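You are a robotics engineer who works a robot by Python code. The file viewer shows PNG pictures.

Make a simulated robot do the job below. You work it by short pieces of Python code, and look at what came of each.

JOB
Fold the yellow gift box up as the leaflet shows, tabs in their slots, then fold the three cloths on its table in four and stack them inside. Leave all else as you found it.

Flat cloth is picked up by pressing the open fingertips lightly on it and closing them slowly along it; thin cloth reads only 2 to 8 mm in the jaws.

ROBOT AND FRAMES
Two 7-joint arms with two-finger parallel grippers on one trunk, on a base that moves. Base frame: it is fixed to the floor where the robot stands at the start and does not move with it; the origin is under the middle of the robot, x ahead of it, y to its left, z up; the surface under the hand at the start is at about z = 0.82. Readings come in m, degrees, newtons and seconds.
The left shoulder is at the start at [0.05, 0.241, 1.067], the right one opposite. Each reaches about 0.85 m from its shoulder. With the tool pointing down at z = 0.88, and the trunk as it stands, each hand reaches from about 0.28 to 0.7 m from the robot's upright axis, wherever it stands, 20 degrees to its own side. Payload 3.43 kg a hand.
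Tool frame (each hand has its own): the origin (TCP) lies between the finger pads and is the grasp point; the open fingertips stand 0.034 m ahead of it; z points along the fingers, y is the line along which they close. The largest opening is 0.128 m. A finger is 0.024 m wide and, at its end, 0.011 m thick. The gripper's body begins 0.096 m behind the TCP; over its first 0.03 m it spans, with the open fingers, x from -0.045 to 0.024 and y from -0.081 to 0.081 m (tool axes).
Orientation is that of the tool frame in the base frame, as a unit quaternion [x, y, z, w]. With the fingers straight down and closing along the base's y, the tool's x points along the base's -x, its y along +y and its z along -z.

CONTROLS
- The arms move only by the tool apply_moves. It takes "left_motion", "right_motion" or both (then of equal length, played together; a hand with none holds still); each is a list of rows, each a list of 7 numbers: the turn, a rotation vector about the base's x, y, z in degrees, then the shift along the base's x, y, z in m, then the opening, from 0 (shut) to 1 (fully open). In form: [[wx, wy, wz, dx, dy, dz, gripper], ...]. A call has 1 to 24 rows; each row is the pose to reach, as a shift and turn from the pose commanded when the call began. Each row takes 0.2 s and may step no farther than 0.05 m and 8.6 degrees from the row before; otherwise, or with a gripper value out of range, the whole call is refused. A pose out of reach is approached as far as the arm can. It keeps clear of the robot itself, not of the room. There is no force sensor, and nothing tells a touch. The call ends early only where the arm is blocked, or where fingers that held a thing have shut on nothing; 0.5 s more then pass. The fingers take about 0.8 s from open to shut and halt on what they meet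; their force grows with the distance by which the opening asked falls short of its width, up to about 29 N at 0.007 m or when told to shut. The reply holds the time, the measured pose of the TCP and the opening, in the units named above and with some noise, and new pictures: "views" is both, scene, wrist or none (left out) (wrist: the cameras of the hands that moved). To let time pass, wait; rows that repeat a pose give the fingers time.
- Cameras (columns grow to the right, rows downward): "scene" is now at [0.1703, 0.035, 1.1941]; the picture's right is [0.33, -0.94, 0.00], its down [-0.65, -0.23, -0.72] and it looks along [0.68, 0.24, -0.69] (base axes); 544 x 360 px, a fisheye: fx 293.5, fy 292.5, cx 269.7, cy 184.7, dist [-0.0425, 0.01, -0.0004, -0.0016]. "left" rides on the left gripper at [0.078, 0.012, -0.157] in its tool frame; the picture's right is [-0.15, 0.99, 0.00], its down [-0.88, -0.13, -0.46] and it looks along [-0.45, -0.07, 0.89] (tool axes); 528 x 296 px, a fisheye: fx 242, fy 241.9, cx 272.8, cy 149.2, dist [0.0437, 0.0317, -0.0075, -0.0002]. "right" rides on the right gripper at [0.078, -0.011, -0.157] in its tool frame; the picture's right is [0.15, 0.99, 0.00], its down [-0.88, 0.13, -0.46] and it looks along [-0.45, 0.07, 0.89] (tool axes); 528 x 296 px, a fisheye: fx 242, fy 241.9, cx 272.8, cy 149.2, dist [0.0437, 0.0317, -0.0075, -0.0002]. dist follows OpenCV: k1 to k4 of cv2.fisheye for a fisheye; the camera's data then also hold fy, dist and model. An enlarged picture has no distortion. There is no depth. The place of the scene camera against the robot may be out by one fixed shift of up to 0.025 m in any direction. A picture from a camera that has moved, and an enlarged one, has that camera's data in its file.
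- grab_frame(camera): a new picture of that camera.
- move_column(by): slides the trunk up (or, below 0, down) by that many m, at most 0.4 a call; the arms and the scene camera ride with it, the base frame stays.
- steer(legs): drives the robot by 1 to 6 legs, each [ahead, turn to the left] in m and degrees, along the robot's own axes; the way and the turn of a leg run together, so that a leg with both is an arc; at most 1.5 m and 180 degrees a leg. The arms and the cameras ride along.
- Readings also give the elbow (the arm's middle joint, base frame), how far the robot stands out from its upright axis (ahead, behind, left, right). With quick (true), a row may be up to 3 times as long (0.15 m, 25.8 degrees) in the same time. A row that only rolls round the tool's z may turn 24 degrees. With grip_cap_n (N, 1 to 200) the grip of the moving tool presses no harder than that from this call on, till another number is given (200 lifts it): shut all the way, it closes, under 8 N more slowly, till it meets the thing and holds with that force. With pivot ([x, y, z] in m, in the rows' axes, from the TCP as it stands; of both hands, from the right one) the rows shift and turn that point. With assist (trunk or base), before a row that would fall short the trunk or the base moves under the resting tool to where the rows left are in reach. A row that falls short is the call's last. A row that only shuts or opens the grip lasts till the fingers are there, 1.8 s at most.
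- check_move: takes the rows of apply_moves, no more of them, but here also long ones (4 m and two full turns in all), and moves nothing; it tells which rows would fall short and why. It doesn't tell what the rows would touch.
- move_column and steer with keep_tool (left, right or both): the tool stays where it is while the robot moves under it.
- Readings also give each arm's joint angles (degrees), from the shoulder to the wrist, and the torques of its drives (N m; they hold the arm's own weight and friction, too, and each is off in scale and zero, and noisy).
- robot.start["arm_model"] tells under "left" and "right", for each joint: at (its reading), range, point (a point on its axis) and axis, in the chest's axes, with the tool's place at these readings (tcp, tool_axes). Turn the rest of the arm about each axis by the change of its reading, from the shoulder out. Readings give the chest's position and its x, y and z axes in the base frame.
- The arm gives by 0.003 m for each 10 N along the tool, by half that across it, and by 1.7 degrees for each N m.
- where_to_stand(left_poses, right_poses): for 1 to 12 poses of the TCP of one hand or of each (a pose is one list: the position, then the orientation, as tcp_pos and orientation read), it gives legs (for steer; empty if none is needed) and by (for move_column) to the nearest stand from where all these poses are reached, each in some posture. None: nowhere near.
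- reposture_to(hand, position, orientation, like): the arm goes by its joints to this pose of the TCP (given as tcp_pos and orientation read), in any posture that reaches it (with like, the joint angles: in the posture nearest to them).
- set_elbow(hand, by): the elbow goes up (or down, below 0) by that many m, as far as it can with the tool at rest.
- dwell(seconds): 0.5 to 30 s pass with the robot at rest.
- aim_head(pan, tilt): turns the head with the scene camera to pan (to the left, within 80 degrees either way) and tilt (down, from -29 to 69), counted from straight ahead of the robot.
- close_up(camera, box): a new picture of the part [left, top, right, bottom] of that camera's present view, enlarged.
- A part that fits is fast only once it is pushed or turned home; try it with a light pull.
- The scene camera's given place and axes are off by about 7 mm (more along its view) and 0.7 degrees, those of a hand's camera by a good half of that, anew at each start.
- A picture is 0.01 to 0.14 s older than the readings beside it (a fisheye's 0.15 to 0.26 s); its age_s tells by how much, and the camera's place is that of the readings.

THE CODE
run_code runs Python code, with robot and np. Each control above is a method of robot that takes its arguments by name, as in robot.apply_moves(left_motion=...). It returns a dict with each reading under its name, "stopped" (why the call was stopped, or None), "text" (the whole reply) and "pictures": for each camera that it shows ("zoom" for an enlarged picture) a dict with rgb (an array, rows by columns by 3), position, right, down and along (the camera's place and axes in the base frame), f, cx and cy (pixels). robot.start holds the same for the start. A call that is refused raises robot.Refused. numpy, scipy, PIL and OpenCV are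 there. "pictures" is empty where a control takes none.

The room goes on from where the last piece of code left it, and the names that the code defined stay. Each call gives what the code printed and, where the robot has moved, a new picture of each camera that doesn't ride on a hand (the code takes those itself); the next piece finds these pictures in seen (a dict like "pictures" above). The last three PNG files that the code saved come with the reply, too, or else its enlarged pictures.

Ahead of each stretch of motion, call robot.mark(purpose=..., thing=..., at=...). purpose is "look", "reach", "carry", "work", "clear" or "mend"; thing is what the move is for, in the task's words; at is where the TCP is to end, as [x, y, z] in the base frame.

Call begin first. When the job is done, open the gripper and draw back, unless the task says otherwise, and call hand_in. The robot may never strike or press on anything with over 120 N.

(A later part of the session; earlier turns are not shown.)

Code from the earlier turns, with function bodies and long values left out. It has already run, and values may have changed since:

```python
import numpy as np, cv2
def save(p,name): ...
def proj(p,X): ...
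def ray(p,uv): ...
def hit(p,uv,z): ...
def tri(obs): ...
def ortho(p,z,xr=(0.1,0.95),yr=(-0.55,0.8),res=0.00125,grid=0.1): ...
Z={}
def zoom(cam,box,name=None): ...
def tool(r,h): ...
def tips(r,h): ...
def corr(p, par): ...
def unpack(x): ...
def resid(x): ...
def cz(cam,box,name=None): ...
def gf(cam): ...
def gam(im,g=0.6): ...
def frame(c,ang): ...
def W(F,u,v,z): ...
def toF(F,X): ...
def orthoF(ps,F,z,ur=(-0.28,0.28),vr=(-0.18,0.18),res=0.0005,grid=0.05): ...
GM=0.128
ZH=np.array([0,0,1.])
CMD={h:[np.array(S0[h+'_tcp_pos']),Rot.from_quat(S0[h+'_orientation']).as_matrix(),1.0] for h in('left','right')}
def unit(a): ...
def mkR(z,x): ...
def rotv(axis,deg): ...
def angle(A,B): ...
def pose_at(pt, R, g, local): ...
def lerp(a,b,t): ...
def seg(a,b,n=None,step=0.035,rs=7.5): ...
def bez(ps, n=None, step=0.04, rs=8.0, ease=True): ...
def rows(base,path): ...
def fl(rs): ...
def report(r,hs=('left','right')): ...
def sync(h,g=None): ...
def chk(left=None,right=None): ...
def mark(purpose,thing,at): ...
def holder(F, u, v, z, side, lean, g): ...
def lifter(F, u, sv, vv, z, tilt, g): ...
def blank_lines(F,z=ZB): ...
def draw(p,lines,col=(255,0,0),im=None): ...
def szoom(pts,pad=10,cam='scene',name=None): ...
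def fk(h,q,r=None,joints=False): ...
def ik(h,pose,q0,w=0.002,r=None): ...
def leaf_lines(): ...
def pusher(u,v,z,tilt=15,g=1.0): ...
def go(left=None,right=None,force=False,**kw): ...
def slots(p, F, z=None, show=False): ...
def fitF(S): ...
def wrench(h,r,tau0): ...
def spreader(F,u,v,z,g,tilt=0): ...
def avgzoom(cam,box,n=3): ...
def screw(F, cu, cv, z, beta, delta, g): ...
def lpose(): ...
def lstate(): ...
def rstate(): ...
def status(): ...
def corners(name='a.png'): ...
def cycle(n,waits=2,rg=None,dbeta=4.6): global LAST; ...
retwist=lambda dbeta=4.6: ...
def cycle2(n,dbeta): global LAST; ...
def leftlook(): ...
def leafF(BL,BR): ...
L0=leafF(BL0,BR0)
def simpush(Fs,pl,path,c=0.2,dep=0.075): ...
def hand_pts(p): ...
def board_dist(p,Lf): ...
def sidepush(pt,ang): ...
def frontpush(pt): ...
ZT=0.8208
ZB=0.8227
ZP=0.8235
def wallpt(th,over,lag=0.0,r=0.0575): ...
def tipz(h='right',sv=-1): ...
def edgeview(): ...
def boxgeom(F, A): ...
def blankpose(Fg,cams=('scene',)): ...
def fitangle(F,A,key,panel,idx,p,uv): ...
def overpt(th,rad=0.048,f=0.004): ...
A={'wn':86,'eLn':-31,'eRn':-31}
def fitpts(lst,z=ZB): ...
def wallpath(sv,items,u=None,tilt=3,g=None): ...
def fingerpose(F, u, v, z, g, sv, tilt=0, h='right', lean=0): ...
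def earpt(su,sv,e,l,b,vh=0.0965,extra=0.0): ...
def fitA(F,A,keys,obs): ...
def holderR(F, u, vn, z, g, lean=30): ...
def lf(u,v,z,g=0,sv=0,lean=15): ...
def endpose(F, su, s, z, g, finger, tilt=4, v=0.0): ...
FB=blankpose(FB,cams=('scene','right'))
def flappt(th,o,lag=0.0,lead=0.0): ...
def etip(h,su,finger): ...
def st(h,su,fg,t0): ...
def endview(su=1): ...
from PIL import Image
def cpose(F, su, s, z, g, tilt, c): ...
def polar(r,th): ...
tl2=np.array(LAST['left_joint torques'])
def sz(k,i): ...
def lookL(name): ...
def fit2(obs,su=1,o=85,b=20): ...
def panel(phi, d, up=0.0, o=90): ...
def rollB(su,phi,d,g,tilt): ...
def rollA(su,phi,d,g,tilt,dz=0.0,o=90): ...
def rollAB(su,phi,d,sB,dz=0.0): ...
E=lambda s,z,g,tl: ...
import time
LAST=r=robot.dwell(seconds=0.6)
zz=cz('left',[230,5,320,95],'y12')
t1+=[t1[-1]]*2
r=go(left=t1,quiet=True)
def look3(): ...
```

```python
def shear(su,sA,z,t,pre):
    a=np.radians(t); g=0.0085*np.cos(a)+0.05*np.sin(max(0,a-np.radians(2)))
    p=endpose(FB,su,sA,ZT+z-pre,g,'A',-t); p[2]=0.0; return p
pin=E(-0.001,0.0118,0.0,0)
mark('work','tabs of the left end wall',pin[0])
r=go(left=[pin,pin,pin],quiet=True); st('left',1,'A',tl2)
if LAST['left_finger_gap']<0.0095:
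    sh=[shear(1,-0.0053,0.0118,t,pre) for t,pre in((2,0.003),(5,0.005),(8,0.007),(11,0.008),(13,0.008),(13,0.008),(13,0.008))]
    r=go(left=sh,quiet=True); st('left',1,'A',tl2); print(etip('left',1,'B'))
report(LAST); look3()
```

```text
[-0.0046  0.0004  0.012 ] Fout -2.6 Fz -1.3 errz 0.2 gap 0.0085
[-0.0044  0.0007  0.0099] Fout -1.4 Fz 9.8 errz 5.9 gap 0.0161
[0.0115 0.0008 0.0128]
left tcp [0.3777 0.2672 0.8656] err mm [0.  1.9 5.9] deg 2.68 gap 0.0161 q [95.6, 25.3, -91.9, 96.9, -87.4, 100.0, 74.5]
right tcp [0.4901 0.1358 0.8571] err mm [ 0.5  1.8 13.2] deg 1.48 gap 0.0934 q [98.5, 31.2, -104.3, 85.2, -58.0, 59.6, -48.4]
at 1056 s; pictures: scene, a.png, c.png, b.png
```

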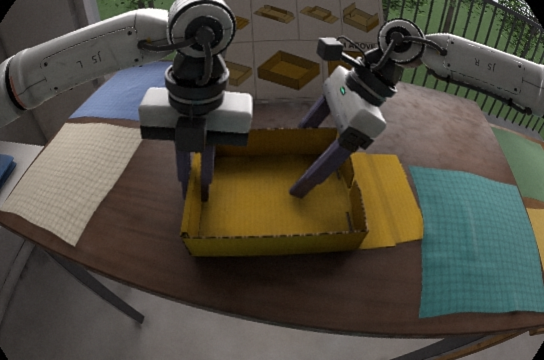

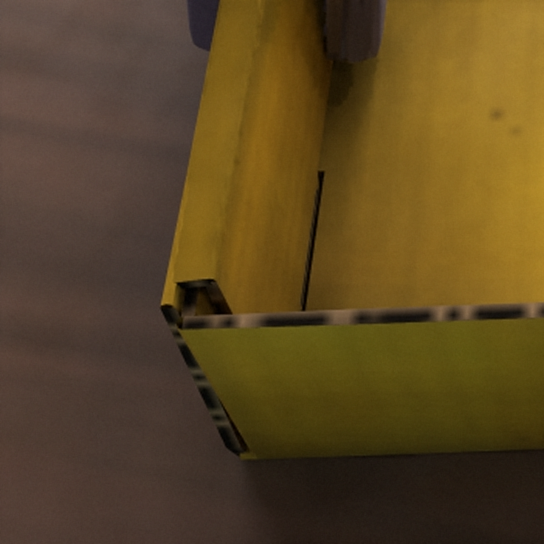

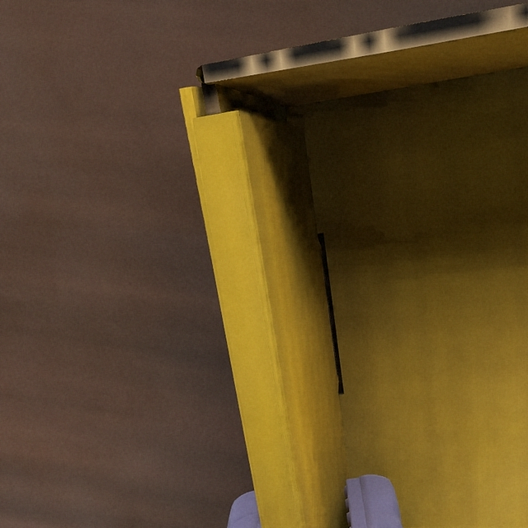

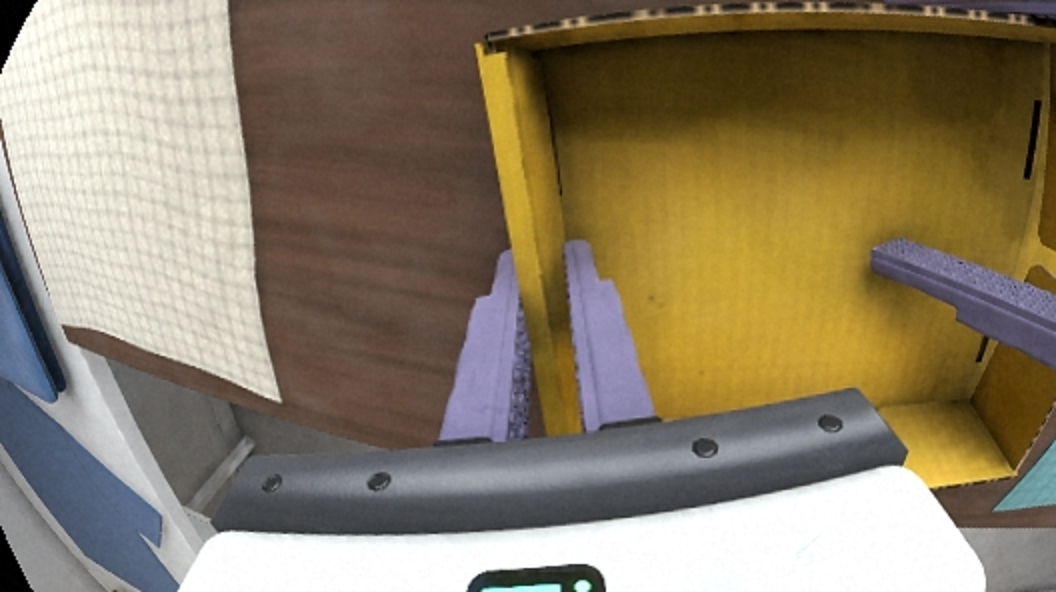

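```python
Z['y10a']=Z['y10']
sh=[shear(1,-0.0048,0.0118,t,pre) for t,pre in((14.5,0.011),(16,0.0135),(17,0.015),(17,0.015),(17,0.015))]
mark('work','tabs of the left end wall',sh[-1][0])
r=go(left=sh,quiet=True); st('left',1,'A',tl2); print(etip('left',1,'B'))
report(LAST); look3()
zz=szoom([W(FB,0.122,-0.098,ZB+0.058),W(FB,0.108,-0.093,ZB+0.058)],pad=8,name='y16'); Image.fromarray(zz['rgb']).save('b.png')
```

```text
[-0.0044  0.0008  0.0086] Fout -1.0 Fz 20.1 errz 11.6 gap 0.0196
[0.0146 0.0008 0.0135]
left tcp [0.378  0.2665 0.8648] err mm [ 0.2  1.5 11.6] deg 2.69 gap 0.0196 q [98.9, 22.1, -96.9, 94.9, -85.6, 99.7, 75.2]
right tcp [0.4901 0.1358 0.8571] err mm [ 0.5  1.8 13.2] deg 1.48 gap 0.0934 q [98.4, 31.2, -104.4, 85.1, -58.0, 59.5, -48.5]
at 1057 s; pictures: scene, a.png, c.png, b.png
```

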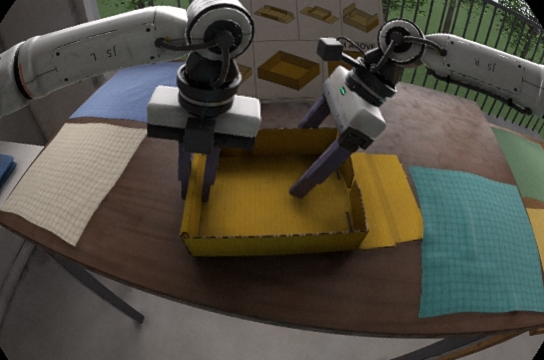

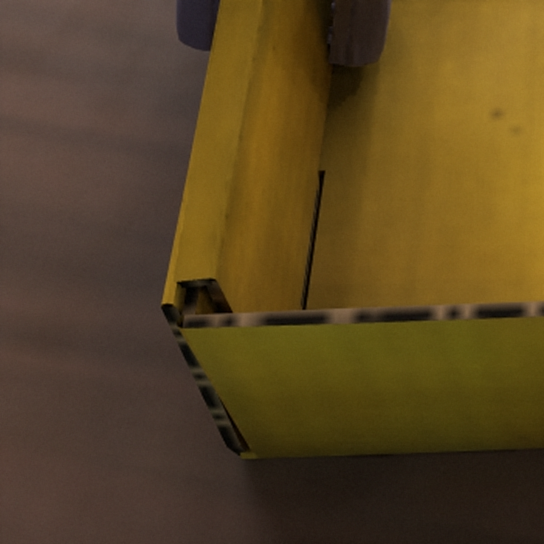

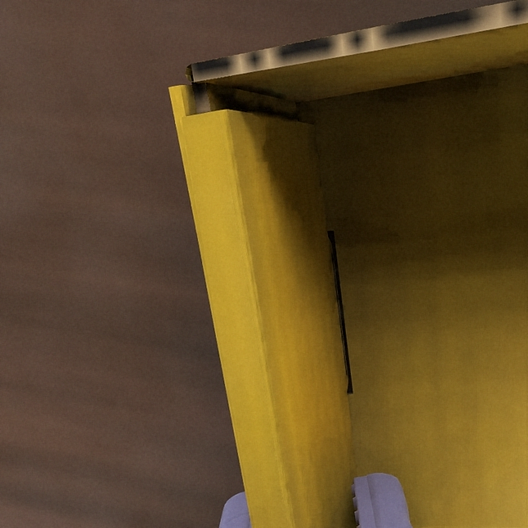

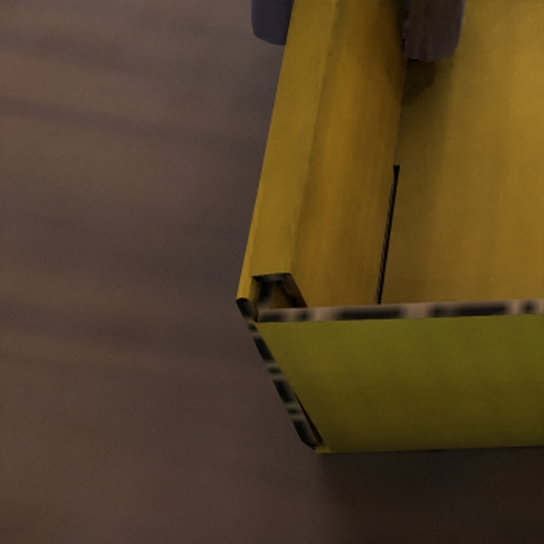

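```python
p,R=tool(LAST,'left')
u1=[p-ZH*0.004,CMD['left'][1],0.0]; u2=[p-ZH*0.0005,R,0.0]; u3=[p,R,0.031/GM]
mark('clear','left end wall of the gift box',p)
r=go(left=[u1,u2,u3,u3,u3],quiet=True); st('left',1,'A',tl2); print(etip('left',1,'B'))
report(LAST); look3()
```

```text
[-0.0087  0.001   0.0073] Fout -1.4 Fz -3.7 errz 0.0 gap 0.0306
[0.021  0.001  0.0149]
left tcp [0.3778 0.2675 0.8648] err mm [-0.2  1.   0. ] deg 0.11 gap 0.0306 q [99.1, 22.4, -96.9, 95.4, -85.6, 99.7, 75.4]
right tcp [0.4901 0.1357 0.8571] err mm [ 0.5  1.7 13.2] deg 1.57 gap 0.0934 q [98.6, 31.3, -104.4, 85.4, -58.1, 59.5, -48.3]
at 1059 s; pictures: scene, a.png, c.png, b.png
```

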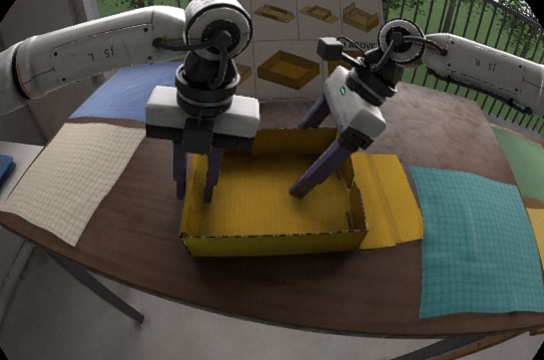

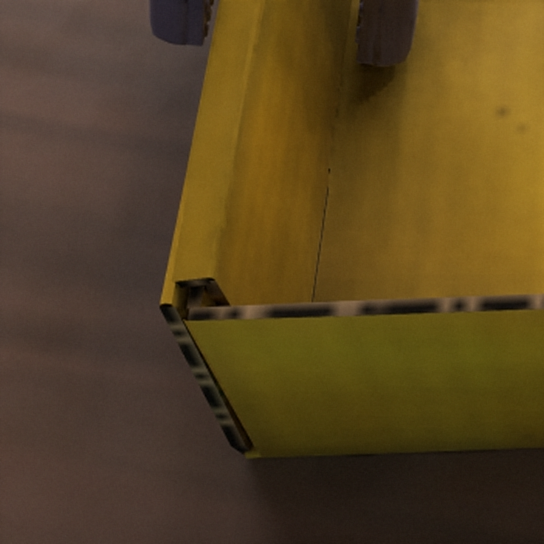

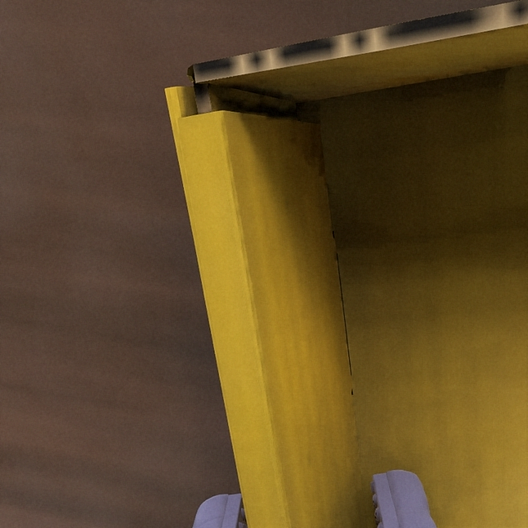

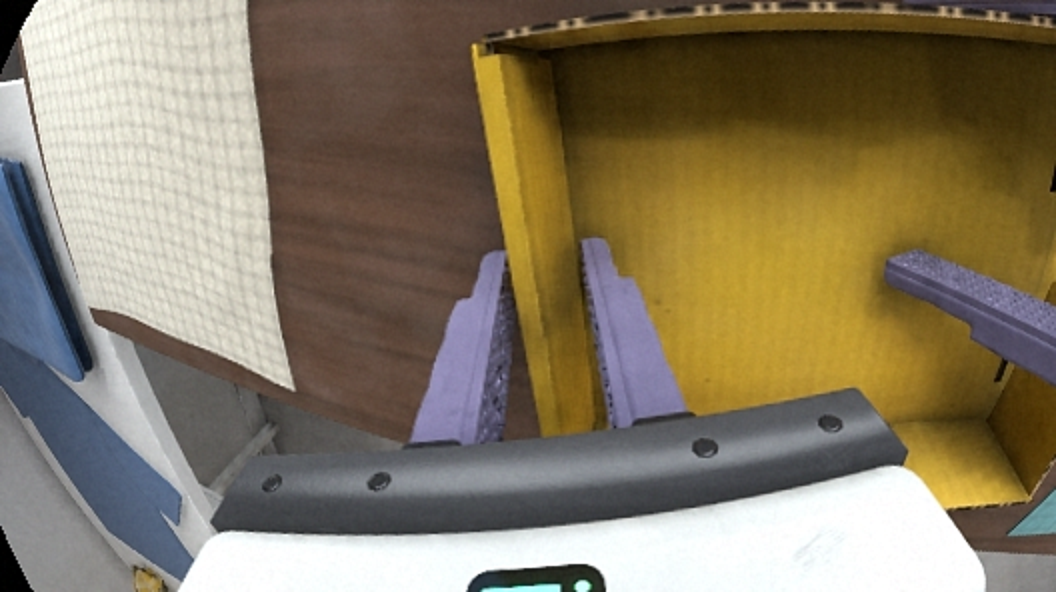

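```python
F0=FB
FB1=frame(W(F0,0.0025,-0.001,0)[:2],23.64)      # box as it stands
FB2=frame(W(FB1,0.055,0,0)[:2],23.64)
print(FB1,FB2)
# left: upright, light pinch, slide
l0=endpose(FB1,1,-0.0035,ZT+0.016,0.028,'C',0); l1=[l0[0],l0[1],0.0]
l2=endpose(FB2,1,-0.0035,ZT+0.016,0.0,'C',0)
L=seg(CMD['left'],l0,3)+[l1]*3+bez([l1,l2],5)
# right: out of the box and over to the right flap
p,R=tool(LAST,'right'); g=CMD['right'][2]
r0=[p+ZH*0.004,R,0.098/GM]; r1=[p+ZH*0.045,R,0.10/GM]
r2=endpose(FB2,-1,0.127,ZT+0.06,0.07,'B',2.5)
rc=[p+ZH*0.15,R,0.10/GM]; rd=[r2[0]+ZH*0.07,r2[1],r2[2]]
Rr=[r0]+bez([r0,[p+ZH*0.11,R,0.1/GM],[p+ZH*0.13,R,0.1/GM],rd,r2],step=0.04)
print(len(L),len(Rr))
for q in Rr:
    P=hand_pts(q); t=np.array([toF(FB1,x) for x in P]); low=t[t[:,2]<0.895]
    print(toF(FB1,q[0]).round(3),'low pts',len(low), (low[:,0].min().round(3),low[:,0].max().round(3),low[:,1].min().round(3),low[:,1].max().round(3)) if len(low) else '', 'board',round(board_dist(q,L0),3))
print(robot.check_move(right_motion=fl(rows(CMD['right'],Rr[:24])))['text'])
for s_,z_,tl in((0.12,0.002,2.5),(0.11,0.03,45),(0.07,0.08,40),(0,0.105,35),(-0.04,0.07,35),(-0.04,0.07,0),(-0.005,0.012,-17)):
    print(robot.check_move(right_motion=fl(rows(CMD['right'],[r2,endpose(FB2,-1,s_,ZT+z_,0.03,'B',tl)])))['text'][:150])
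```

```text
{'c': array([0.42116467, 0.16348696, 0.        ]), 'u': array([-0.40098868,  0.91608301,  0.        ]), 'v': array([0.91608301, 0.40098868, 0.        ]), 'ang': 23.64} {'c': array([0.39911029, 0.21387153, 0.        ]), 'u': array([-0.40098868,  0.91608301,  0.        ]), 'v': array([0.91608301, 0.40098868, 0.        ]), 'ang': 23.64}
11 16
[-0.053  0.052  0.861] low pts 16 (np.float64(-0.064), np.float64(-0.025), np.float64(-0.013), np.float64(0.117)) board 0.143
[-0.053  0.052  0.882] low pts 16 (np.float64(-0.064), np.float64(-0.025), np.float64(-0.013), np.float64(0.117)) board 0.148
[-0.055  0.051  0.919] low pts 6 (np.float64(-0.05), np.float64(-0.029), np.float64(-0.008), np.float64(0.11)) board 0.159
[-0.062  0.047  0.949] low pts 0  board 0.176
[-0.07   0.043  0.961] low pts 0  board 0.187
[-0.079  0.039  0.967] low pts 0  board 0.193
[-0.087  0.035  0.97 ] low pts 0  board 0.199
[-0.095  0.031  0.971] low pts 0  board 0.205
[-0.104  0.026  0.971] low pts 0  board 0.211
[-0.112  0.022  0.97 ] low pts 0  board 0.217
[-0.12   0.018  0.967] low pts 0  board 0.223
[-0.129  0.014  0.963] low pts 0  board 0.23
[-0.137  0.01   0.957] low pts 0  board 0.237
[-0.145  0.005  0.949] low pts 0  board 0.243
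[-0.154  0.001  0.932] low pts 0  board 0.248
[-0.156  0.     0.916] low pts 8 (np.float64(-0.198), np.float64(-0.111), np.float64(-0.012), np.float64(0.012)) board 0.243
every row is in reach
every row is in reach
every row is in reach
every row is in reach
every row is in reach
every row is in reach
right hand would fall short: row 2 (row 2: the arm would meet the other arm; short by 0.034 m and 1.0 degrees; no clear posture reaches the last pose 
right hand would fall short: row 2 (row 2: the arm would meet the other arm; short by 0.035 m and 5.0 degrees; no clear posture reaches the last pose
at 1059 s; pictures: scene
```

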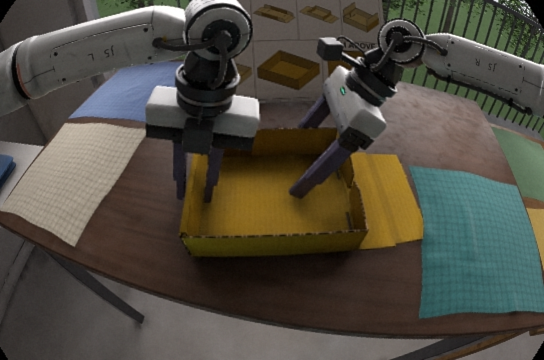

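```python
mark('carry','yellow gift box',l2[0])
L2=L+[L[-1]]
r=go(left=L2,right=Rr,grip_cap_n=10)
LAST=robot.dwell(seconds=0.5) if False else r
Image.fromarray(gf('right')['rgb']).resize((1056,592)).save('b.png')
z=szoom([W(FB2,0.13,-0.11,ZB),W(FB2,-0.27,-0.11,ZB),W(FB2,-0.26,0.11,ZB+0.03),W(FB2,0.12,0.11,ZB+0.06)],pad=4,name='z1'); Image.fromarray(z['rgb']).save('a.png')
```

```text
t 1063.2
left tcp [0.3533 0.319  0.8704] err mm [-0.1  0.7 -0.4] deg 0.27 gap 0.0092 q [96.6, 42.6, -91.3, 105.7, -84.1, 91.8, 66.5]
right tcp [0.4827 0.0203 0.9154] err mm [-1.  -0.3 -0.9] deg 0.44 gap 0.0695 q [128.2, 29.7, -126.3, 98.6, -56.6, 71.0, 49.7]
at 1063 s; pictures: scene, b.png, a.png
```

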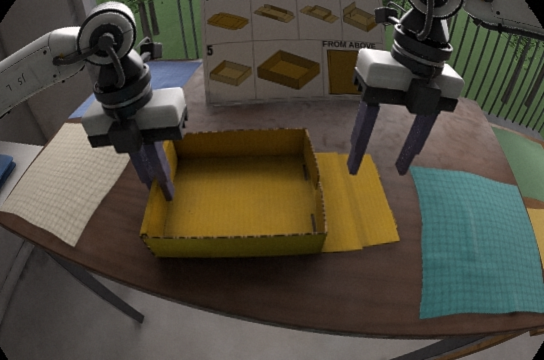

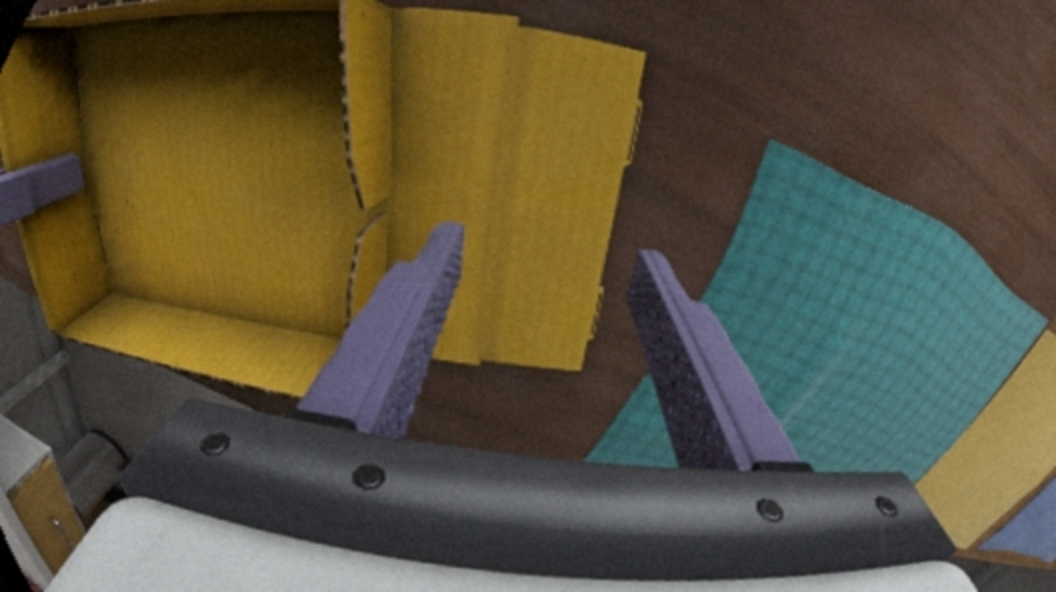

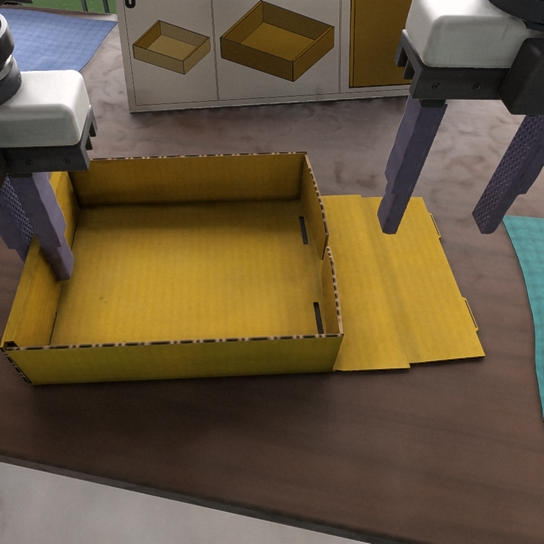

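```python
zz=szoom([W(FB2,-0.10,-0.11,ZB),W(FB2,-0.25,-0.11,ZB),W(FB2,-0.25,0.11,ZB),W(FB2,-0.1,0.11,ZB+0.06)],pad=4,name='z2'); Image.fromarray(zz['rgb']).save('a.png')
zz=cz('right',[170,0,340,195],'z3'); Image.fromarray(zz['rgb']).save('b.png')
```

```text
at 1063 s; pictures: a.png, b.png
```

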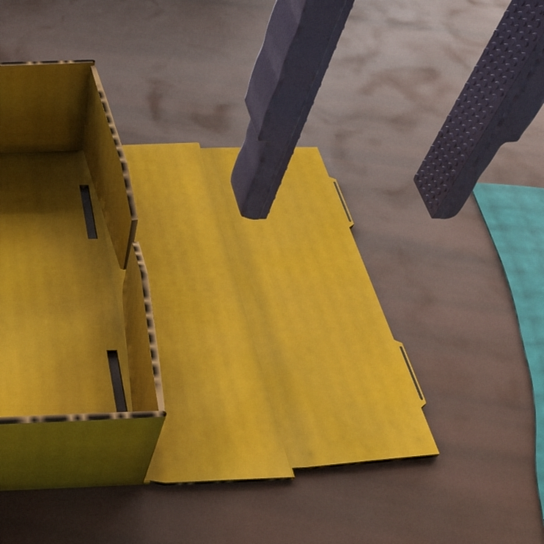

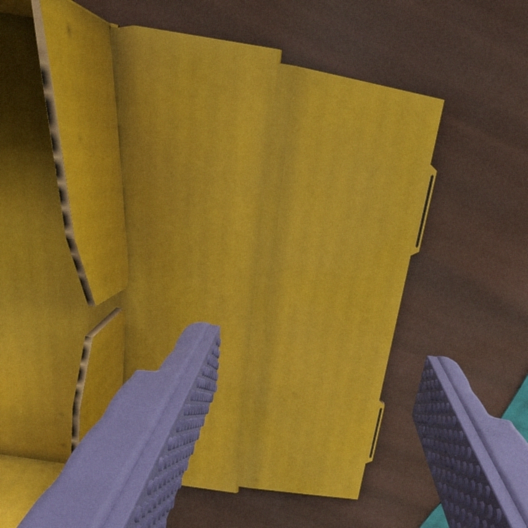

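```python
for a,b in (((439,454),(358,499)),((318,147),(444,100)),((294,476),(238,492)),((199,143),(281,49))):
    X,res=tri([(Z['z2'],a),(Z['z3'],b)]); print(toF(FB2,X).round(4),np.round(res,4))
lst=[('z2',(294,476),(-0.177,-0.098)),('z2',(199,143),(-0.177,0.098)),('z3',(238,492),(-0.177,-0.098)),('z3',(281,49),(-0.177,0.098)),('z2',(84,185),(-0.1118,0.069)),('z2',(93,238),(-0.1118,0.033)),('z2',(112,351),(-0.1118,-0.033)),('z2',(122,411),(-0.1118,-0.069))]
F3=fitpts(lst)
print(toF(F3,tool(LAST,'left')[0]))
for n,uv in(('z2',(439,454)),('z2',(318,147)),('z3',(358,499)),('z3',(444,100))): print(toF(F3,hit(Z[n],uv,ZB)).round(4))
```

```text
[-0.2413 -0.0926  0.8204] [0.0007 0.0007]
[-0.2422  0.0907  0.8194] [0.0002 0.0002]
[-0.1789 -0.0993  0.8199] [0.0007 0.0007]
[-0.1795  0.0985  0.8182] [0. 0.]
[ 0.3983  0.2122 23.5596] [ 1.  -0.4  2.5  0.5 -2.6  0.8 -2.3  0.9  1.3  0.1  1.3  0.1  1.8  0.2
 -3.1 -2. ]
[0.11586999 0.0014172  0.8704    ]
[-0.2382 -0.0919  0.8227]
[-0.2389  0.0892  0.8227]
[-0.2406 -0.0897  0.8227]
[-0.2407  0.0922  0.8227]
at 1063 s; pictures: none, as the robot has not moved
```

```python
FB=F3
c=CMD['left']; o1=[c[0],c[1],0.03/GM]; o2=[c[0]+ZH*0.065,c[1],0.035/GM]
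top=lambda z,g=0.088: holder(FB,0.1155,0,z,1,0,g/GM)
t0=top(0.8865)
up=[o1,o1]+bez([o1,[c[0]+ZH*0.085,c[1],0.03/GM],[c[0]+ZH*0.085,c[1],0.03/GM],top(0.925),t0],step=0.035,rs=8.3)
for q in up:
    P=hand_pts(q); t=np.array([toF(FB,x) for x in P]); print(round(t[:,2].min(),4),round(angle(q[1],c[1]),1),round(q[2]*GM,3))
press=[top(z) for z in(0.882,0.878,0.874,0.870,0.866,0.866)]
print(robot.check_move(left_motion=fl(rows(CMD['left'],up+press))[:24])['text'],len(up))
```

```text
0.8368 0.0 0.03
0.8368 0.0 0.03
0.8547 0.1 0.03
0.8872 2.5 0.032
0.905 10.1 0.037
0.9114 17.8 0.041
0.9145 25.5 0.046
0.9159 33.3 0.051
0.9162 41.0 0.056
0.9157 48.7 0.061
0.9145 56.4 0.066
0.9125 64.1 0.071
0.9095 71.8 0.076
0.9051 79.5 0.081
0.897 87.2 0.086
0.8865 90.1 0.088
every row is in reach 16
at 1063 s; pictures: scene
```

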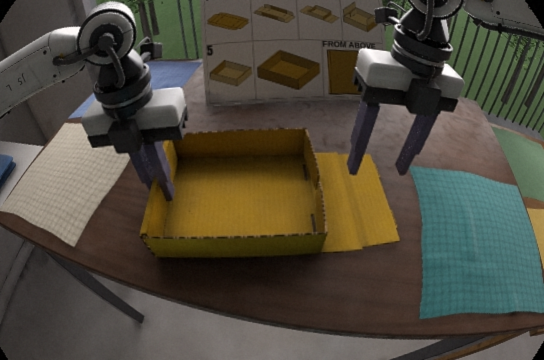

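```python
mark('reach','top of the left end wall',t0[0])
go(left=up,quiet=True); tl3=np.array(LAST['left_joint torques'])
zz=szoom([W(FB,0.125,-0.105,ZB+0.04),W(FB,0.09,-0.035,ZB),W(FB,0.125,-0.085,ZB+0.07)],pad=6,name='z4'); Image.fromarray(zz['rgb']).save('a.png')
mark('work','tabs of the left end wall',press[-1][0])
go(left=press); print(wrench('left',LAST,tl3).round(1), tool(LAST,'left')[0][2]-0.034)
zz=szoom([W(FB,0.125,-0.105,ZB+0.04),W(FB,0.09,-0.035,ZB),W(FB,0.125,-0.085,ZB+0.07)],pad=6,name='z5'); Image.fromarray(zz['rgb']).save('b.png')
Image.fromarray(gf('left')['rgb']).resize((1056,592)).save('c.png')
```

```text
t 1069.0
left tcp [0.3528 0.3174 0.9145] err mm [ 0.7 -0.7 14.5] deg 0.12 gap 0.089 q [96.8, 41.8, -83.8, 104.3, -82.2, 99.0, -23.1]
[-3.1 -0.5 29.7] 0.8805
at 1069 s; pictures: scene, a.png, b.png, c.png
```

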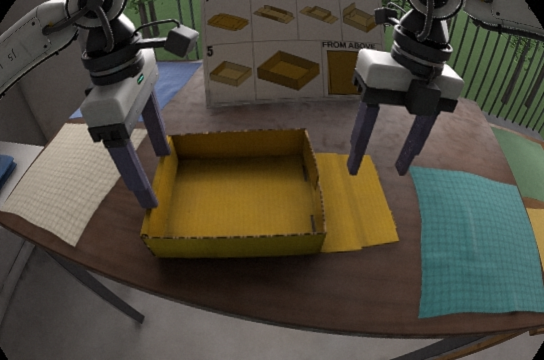

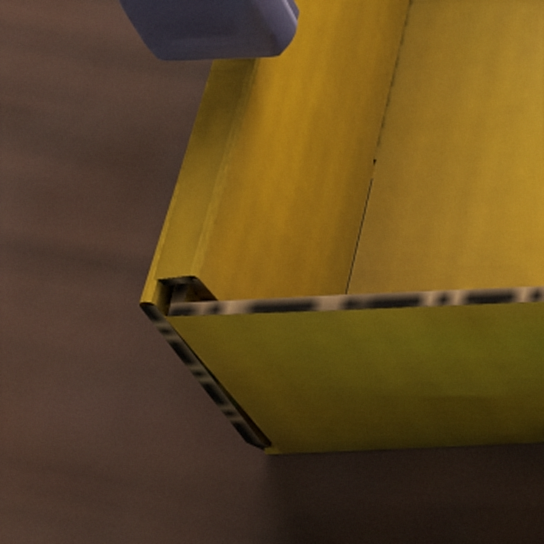

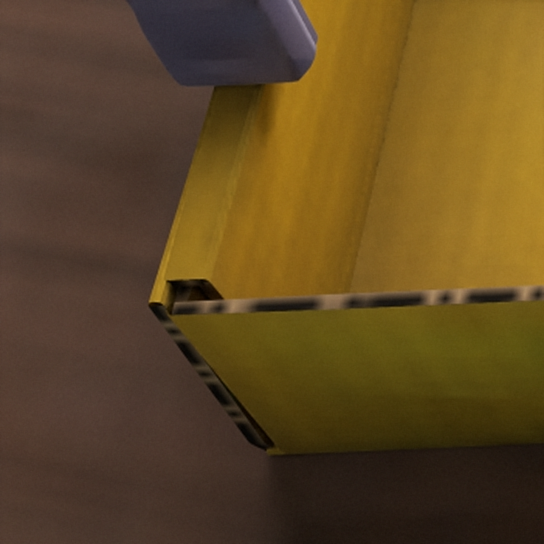

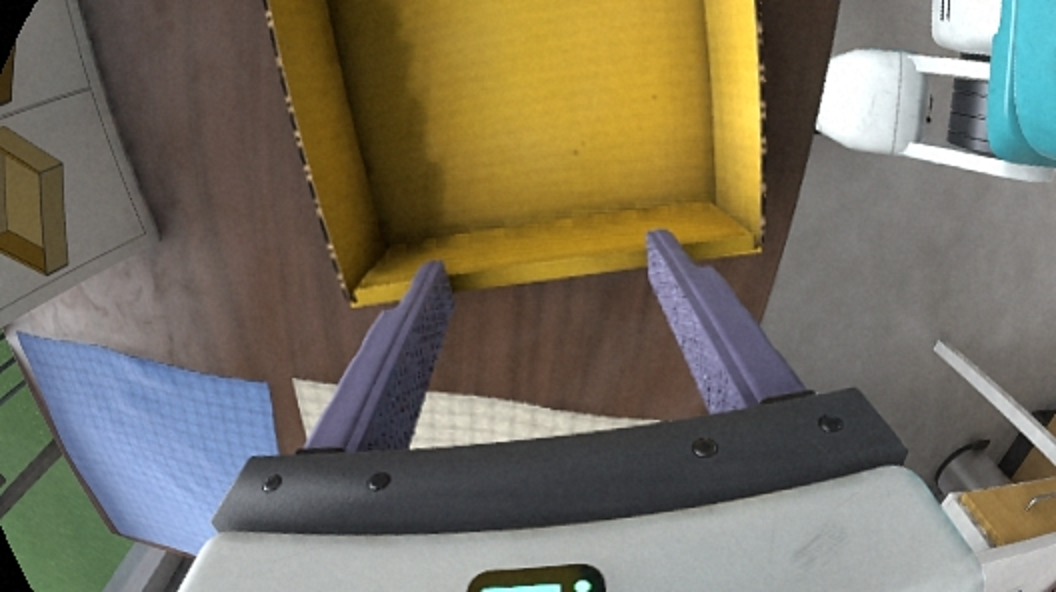

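```python
hg=0.088/GM
h1=holder(FB,0.045,0,ZP+0.004,1,30,hg); h2=holder(FB,0.045,0,ZP-0.015,1,30,hg)
u0=top(0.884)
Lp=[top(0.876),u0]+bez([u0,top(0.91),holder(FB,0.085,0,0.905,1,22,hg),holder(FB,0.06,0,0.86,1,30,hg),h1],step=0.03)+seg(h1,h2,4)
for q in Lp:
    P=hand_pts(q); t=np.array([toF(FB,x) for x in P]); low=t[t[:,2]<0.886]; print(round(t[:,2].min(),4), low[:,0].max().round(3) if len(low) else '')
e0=endpose(FB,-1,0.128,ZT+0.004,0.07,'B',2.5); e1=endpose(FB,-1,0.1265,ZT-0.0002,0.07,'B',2.5)
Rp=[CMD['right']]*(len(Lp)-7)+bez([CMD['right'],e0],4)+[e1,e1]
mark('reach','right end wall of the gift box',e1[0])
go(left=Lp,right=Rp); tr2=np.array(LAST['right_joint torques']); st('right',-1,'B',tr2)
zz=cz('right',[220,90,340,180],'z6'); Image.fromarray(zz['rgb']).save('a.png')
zz=szoom([W(FB,0.125,-0.105,ZB+0.04),W(FB,0.09,-0.035,ZB),W(FB,0.125,-0.085,ZB+0.07)],pad=6,name='z5'); Image.fromarray(zz['rgb']).save('b.png')
```

```text
0.876 0.128
0.884 0.128
0.8958 
0.896 
0.8861 
0.865 0.067
0.8394 0.068
0.8275 0.062
0.8228 0.062
0.818 0.062
0.8132 0.087
0.8085 0.087
t 1071.6
left tcp [0.3781 0.2602 0.8578] err mm [ 0.4  0.7 13.9] deg 0.32 gap 0.0888 q [79.7, 51.1, -78.6, 108.3, -79.2, 69.2, -32.4]
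right tcp [0.4808 0.019  0.8565] err mm [-1.7 -0.3  0.4] deg 0.25 gap 0.0692 q [120.8, 30.3, -126.8, 100.9, -64.1, 65.5, 53.3]
[ 0.1257 -0.0018  0.0002] Fout 0.0 Fz 0.0 errz 0.4 gap 0.0692
at 1072 s; pictures: scene, a.png, b.png
```

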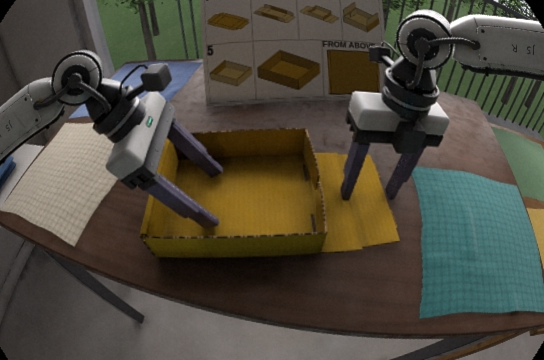

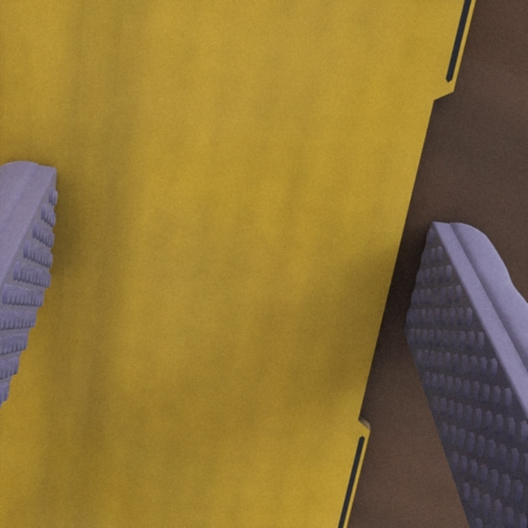

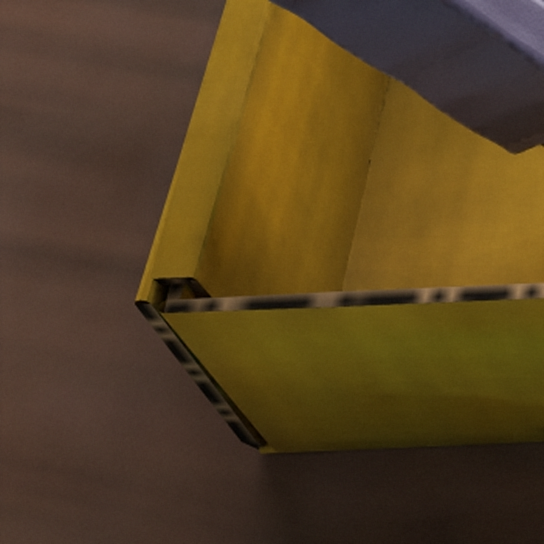

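```python
pp=[endpose(FB,-1,s_,ZT+0.0001,0.07,'B',3.5) for s_ in(0.122,0.1185,0.116,0.116)]
mark('work','right end wall of the gift box',pp[-1][0])
go(right=pp); st('right',-1,'B',tr2)
zz=cz('right',[250,95,330,175],'z6'); Image.fromarray(zz['rgb']).save('a.png')
```

```text
t 1072.5
right tcp [0.4785 0.0242 0.8566] err mm [-0.  -4.1 -0.4] deg 1.0 gap 0.0708 q [120.6, 29.5, -126.3, 100.8, -64.2, 65.3, 54.1]
[ 0.1207 -0.0018  0.0003] Fout 7.8 Fz -2.0 errz -0.4 gap 0.0708
at 1073 s; pictures: scene, a.png
```

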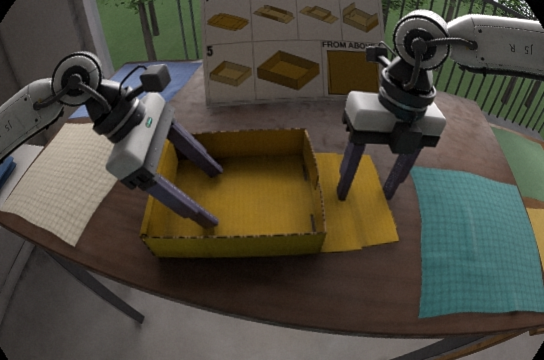

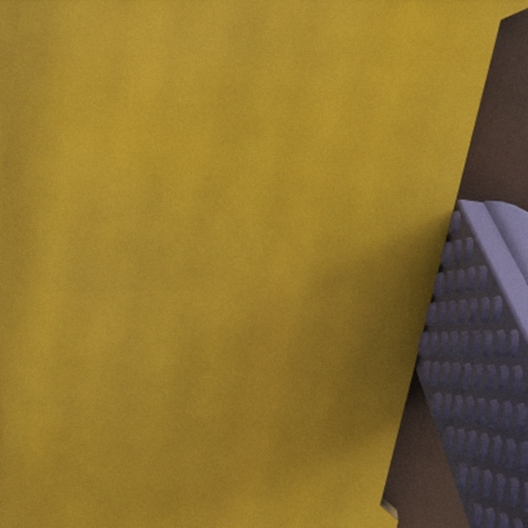

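```python
TH=[0,5,9.5,13,17,23,28.6,32]; CH=np.array([0.1200,0.1198,0.1194,0.1192,0.1183,0.117,0.1147,0.113])+0.0007
def fl_pose(th,ov=0.005,lag=0.002):
    r=np.interp(th,TH,CH)-ov; t=np.radians(th)
    return endpose(FB,-1,r*np.cos(t),ZT+0.0003+r*np.sin(t)+lag*min(1,th/8),0.07,'B',3.5)
go(right=[fl_pose(t) for t in(1,2.5,4.5,7,10,13,16)],quiet=True); st('right',-1,'B',tr2)
e=etip('right',-1,'B'); print('chord',np.hypot(e[0],e[2]).round(4),np.degrees(np.arctan2(e[2],e[0])).round(1))
zz=szoom([W(FB,-0.10,-0.11,ZB),W(FB,-0.25,-0.11,ZB),W(FB,-0.25,0.11,ZB+0.04),W(FB,-0.1,0.11,ZB+0.06)],pad=4,name='z7'); Image.fromarray(zz['rgb']).save('a.png')
zz=cz('right',[250,95,330,175],'z6'); Image.fromarray(zz['rgb']).save('b.png')
```

```text
[ 0.1144 -0.0019  0.0339] Fout 8.2 Fz -2.3 errz -0.5 gap 0.0708
chord 0.1193 16.5
at 1074 s; pictures: scene, a.png, b.png
```

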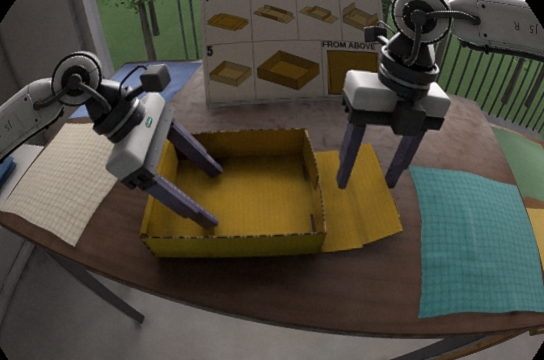

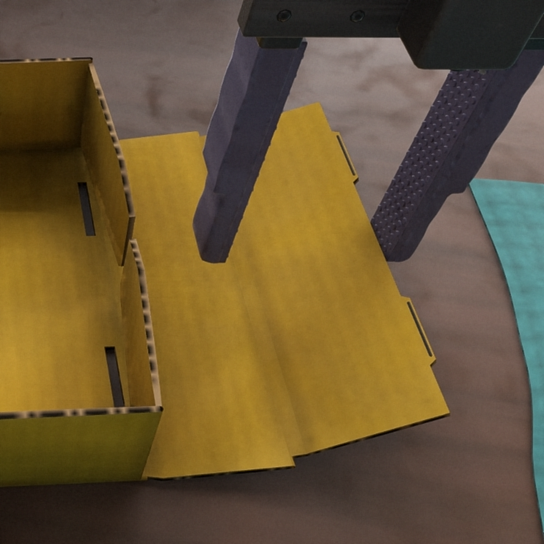

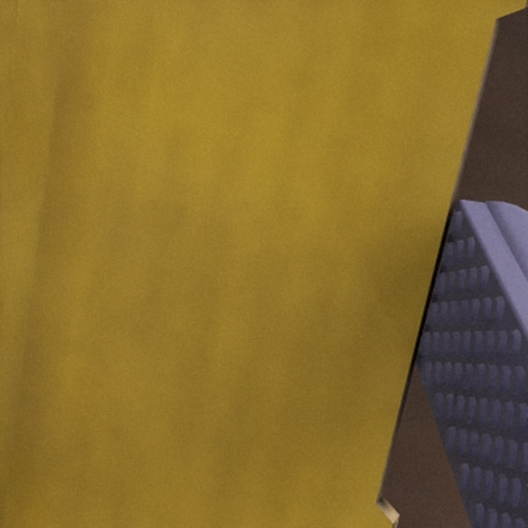

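```python
go(right=[fl_pose(t,ov=0.0054) for t in(19,22,25,27.5,29.5)],quiet=True); st('right',-1,'B',tr2)
e=etip('right',-1,'B'); print('chord',np.hypot(e[0],e[2]).round(4),np.degrees(np.arctan2(e[2],e[0])).round(1))
zz=szoom([W(FB,-0.10,-0.11,ZB),W(FB,-0.25,-0.11,ZB),W(FB,-0.25,0.11,ZB+0.04),W(FB,-0.1,0.11,ZB+0.06)],pad=4,name='z7'); Image.fromarray(zz['rgb']).save('a.png')
zz=cz('right',[250,95,330,175],'z6'); Image.fromarray(zz['rgb']).save('b.png')
```

```text
[ 0.0979 -0.0019  0.0576] Fout 5.9 Fz -1.4 errz 0.8 gap 0.0704
chord 0.1136 30.5
at 1076 s; pictures: scene, a.png, b.png
```

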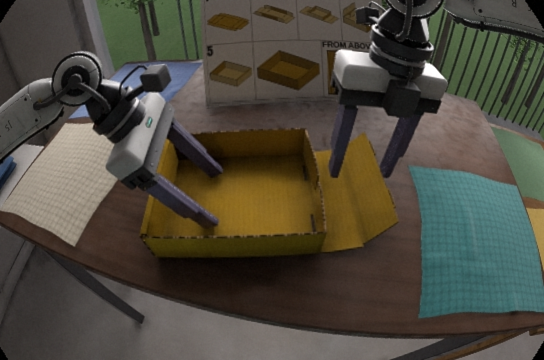

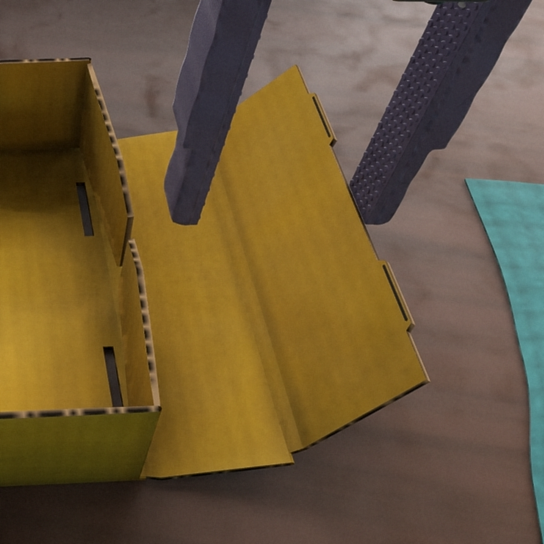

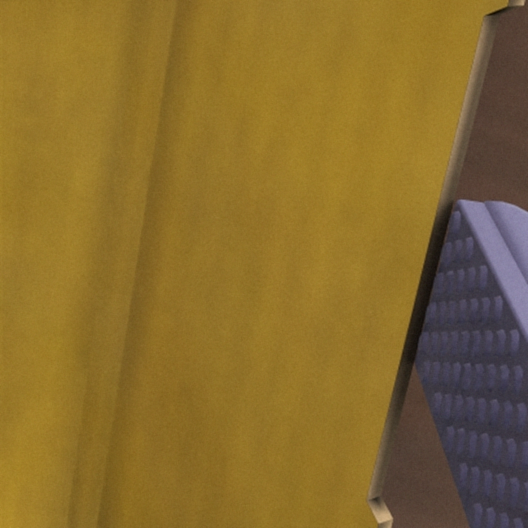

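```python
def arcR(r,th,g,tl): t=np.radians(th); return endpose(FB,-1,r*np.cos(t),ZT+0.0003+r*np.sin(t),g,'B',tl)
print(toF(FB,CMD['right'][0]), np.hypot(*[(np.interp(29.5,TH,CH)-0.0054)*np.cos(np.radians(29.5)),0.002+(np.interp(29.5,TH,CH)-0.0054)*np.sin(np.radians(29.5))]))
ar=[arcR(*x) for x in((0.1098,30.6,0.07,9),(0.1092,31,0.07,15),(0.1086,32.5,0.07,21),(0.108,35.5,0.07,24),(0.1072,40,0.067,25),(0.1062,46,0.063,25),(0.105,52,0.058,25))]
mark('work','right end wall of the gift box',ar[-1][0])
go(right=ar+[ar[-1]],quiet=True); st('right',-1,'B',tr2)
e=etip('right',-1,'B'); print('chord',np.hypot(e[0],e[2]).round(4),np.degrees(np.arctan2(e[2],e[0])).round(1))
zz=szoom([W(FB,-0.08,-0.11,ZB),W(FB,-0.23,-0.11,ZB),W(FB,-0.22,0.11,ZB+0.09),W(FB,-0.1,0.11,ZB+0.1)],pad=4,name='z7'); Image.fromarray(zz['rgb']).save('a.png')
zz=cz('right',[240,85,330,175],'z6'); Image.fromarray(zz['rgb']).save('b.png')
```

```text
[-1.79988399e-01  5.06115946e-17  9.13118283e-01] 0.11054855269987637
[ 0.0646 -0.0004  0.0826] Fout 0.2 Fz -3.1 errz -0.3 gap 0.0582
chord 0.1049 52.0
at 1078 s; pictures: scene, a.png, b.png
```

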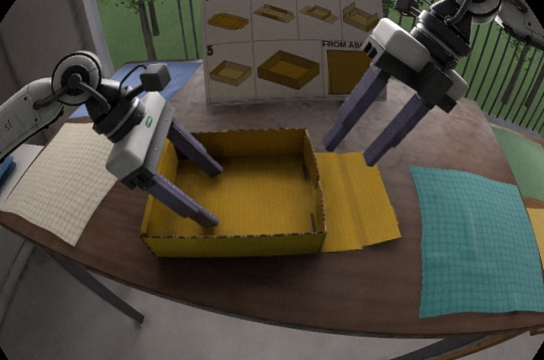

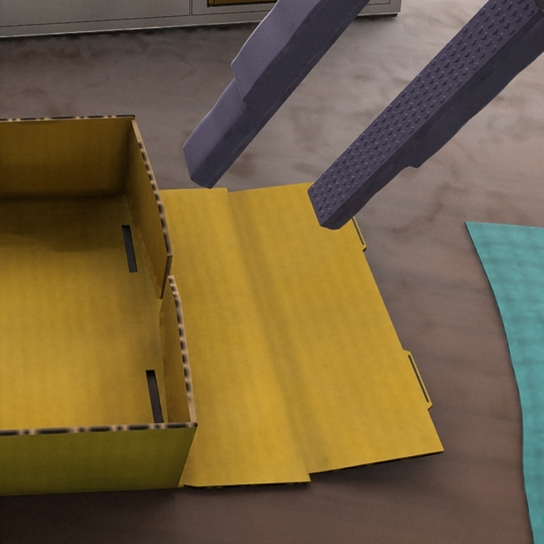

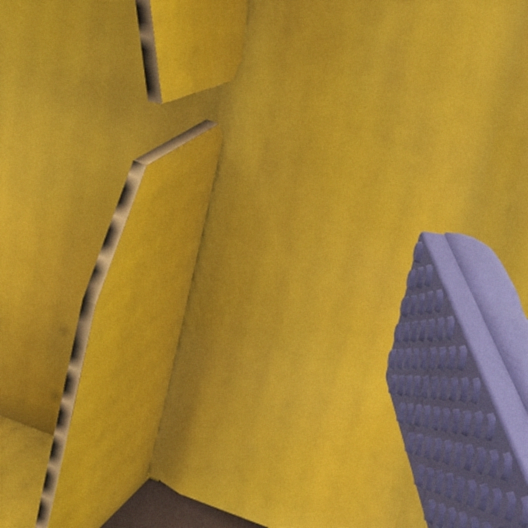

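```python
A.update(oL=90,sL=90,iL=90,wn=90,wf=89,oR=0,sR=0,iR=0)
zz=szoom([W(FB,-0.16,-0.11,ZB),W(FB,-0.25,-0.11,ZB),W(FB,-0.25,0.11,ZB+0.01),W(FB,-0.16,0.11,ZB)],pad=4,cam='right',name='z8'); Image.fromarray(zz['rgb']).save('b.png')
Image.fromarray(gf('right')['rgb']).resize((1056,592)).save('a.png')
for uv,v_ in(((443,452),-0.0919),((311,482),-0.098)):
    p=Z['z7']; d=ray(p,uv); o=p['position']; t=((W(FB,0,v_,0)-o)@FB['v'])/(d@FB['v']); print(toF(FB,o+t*d).round(4))
for uv,v_ in(((439,454),-0.0919),((294,476),-0.098)):
    p=Z['z2']; d=ray(p,uv); o=p['position']; t=((W(FB,0,v_,0)-o)@FB['v'])/(d@FB['v']); print(toF(FB,o+t*d).round(4))
```

```text
[-0.2379 -0.0919  0.8298]
[-0.1779 -0.098   0.8178]
[-0.2382 -0.0919  0.8226]
[-0.1768 -0.098   0.8211]
at 1078 s; pictures: b.png, a.png
```

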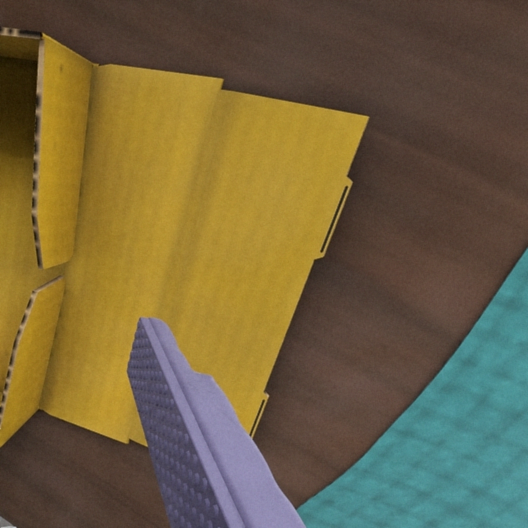

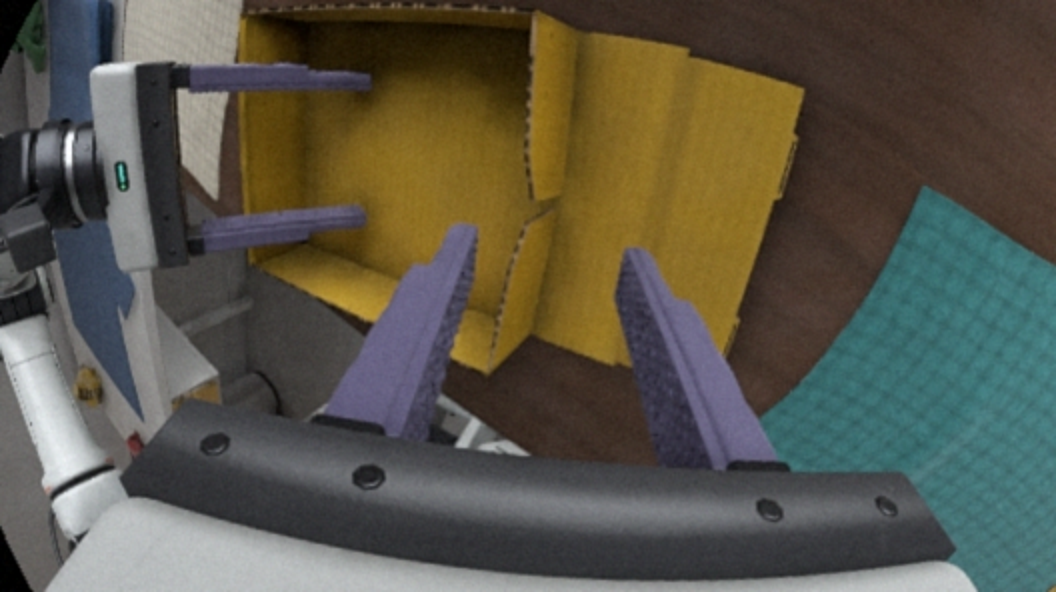

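```python
p1=endpose(FB,-1,0.1265,ZT+0.0016,0.07,'B',12)
path=bez([CMD['right'],endpose(FB,-1,0.134,ZT+0.06,0.07,'B',12),p1],6,step=0.025)
for q in path:
    P=hand_pts(q); t=np.array([toF(FB,x) for x in P]); i=t[:,2].argmin(); print(t[i].round(4))
lift=[cpose(FB,-1,*polar(r+0.0005,th),0.07,tl,0.0068) for r,th,tl in((0.1205,3.9,12),(0.1175,4.0,12),(0.1168,5.5,13),(0.1165,7.5,16),(0.1162,10,20),(0.1158,13,25),(0.1152,16.5,30),(0.1145,20.5,34),(0.1135,25,35))]
lift+=[endpose(FB,-1,polar(r,th)[0],ZT+polar(r,th)[1],g,'B',35) for r,th,g in((0.107,29,0.07),(0.1058,36,0.066),(0.105,43,0.06),(0.1045,50,0.055))]
mark('mend','right end wall of the gift box',p1[0])
go(right=path,quiet=True); tr2=np.array(LAST['right_joint torques']); st('right',-1,'B',tr2)
mark('work','right end wall of the gift box',lift[-1][0])
go(right=lift,quiet=True); st('right',-1,'B',tr2); report(LAST)
def lookR(name):
    z=szoom([W(FB,-0.21,-0.11,ZB),W(FB,-0.03,-0.12,ZB),W(FB,-0.2,0.09,ZB+0.09),W(FB,-0.08,0.09,ZB+0.12)],pad=4,name=name)
    Image.fromarray(z['rgb']).save('a.png'); Z[name+'l']=gf('right'); Image.fromarray(Z[name+'l']['rgb']).resize((1056,592)).save('b.png')
lookR('z9')
```

```text
[-0.2034 -0.012   0.8951]
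[-0.2249 -0.012   0.8837]
[-0.2415 -0.012   0.8685]
[-0.251 -0.012  0.85 ]
[-0.2535 -0.012   0.8298]
[-0.2528 -0.012   0.8205]
[ 0.1268 -0.0003  0.002 ] Fout 0.0 Fz 0.0 errz 0.4 gap 0.0702
[ 0.0694 -0.0006  0.0791] Fout 1.4 Fz -3.1 errz -0.2 gap 0.0598
left tcp [0.3782 0.2602 0.8578] err mm [ 0.5  0.7 13.9] deg 0.31 gap 0.089 q [79.8, 51.1, -78.5, 108.3, -79.1, 69.3, -32.5]
right tcp [0.4704 0.0454 0.9449] err mm [-0.5 -0.3 -0.2] deg 0.32 gap 0.0598 q [115.9, 48.6, -111.9, 99.8, -46.0, 62.7, 36.0]
at 1083 s; pictures: scene, a.png, b.png
```

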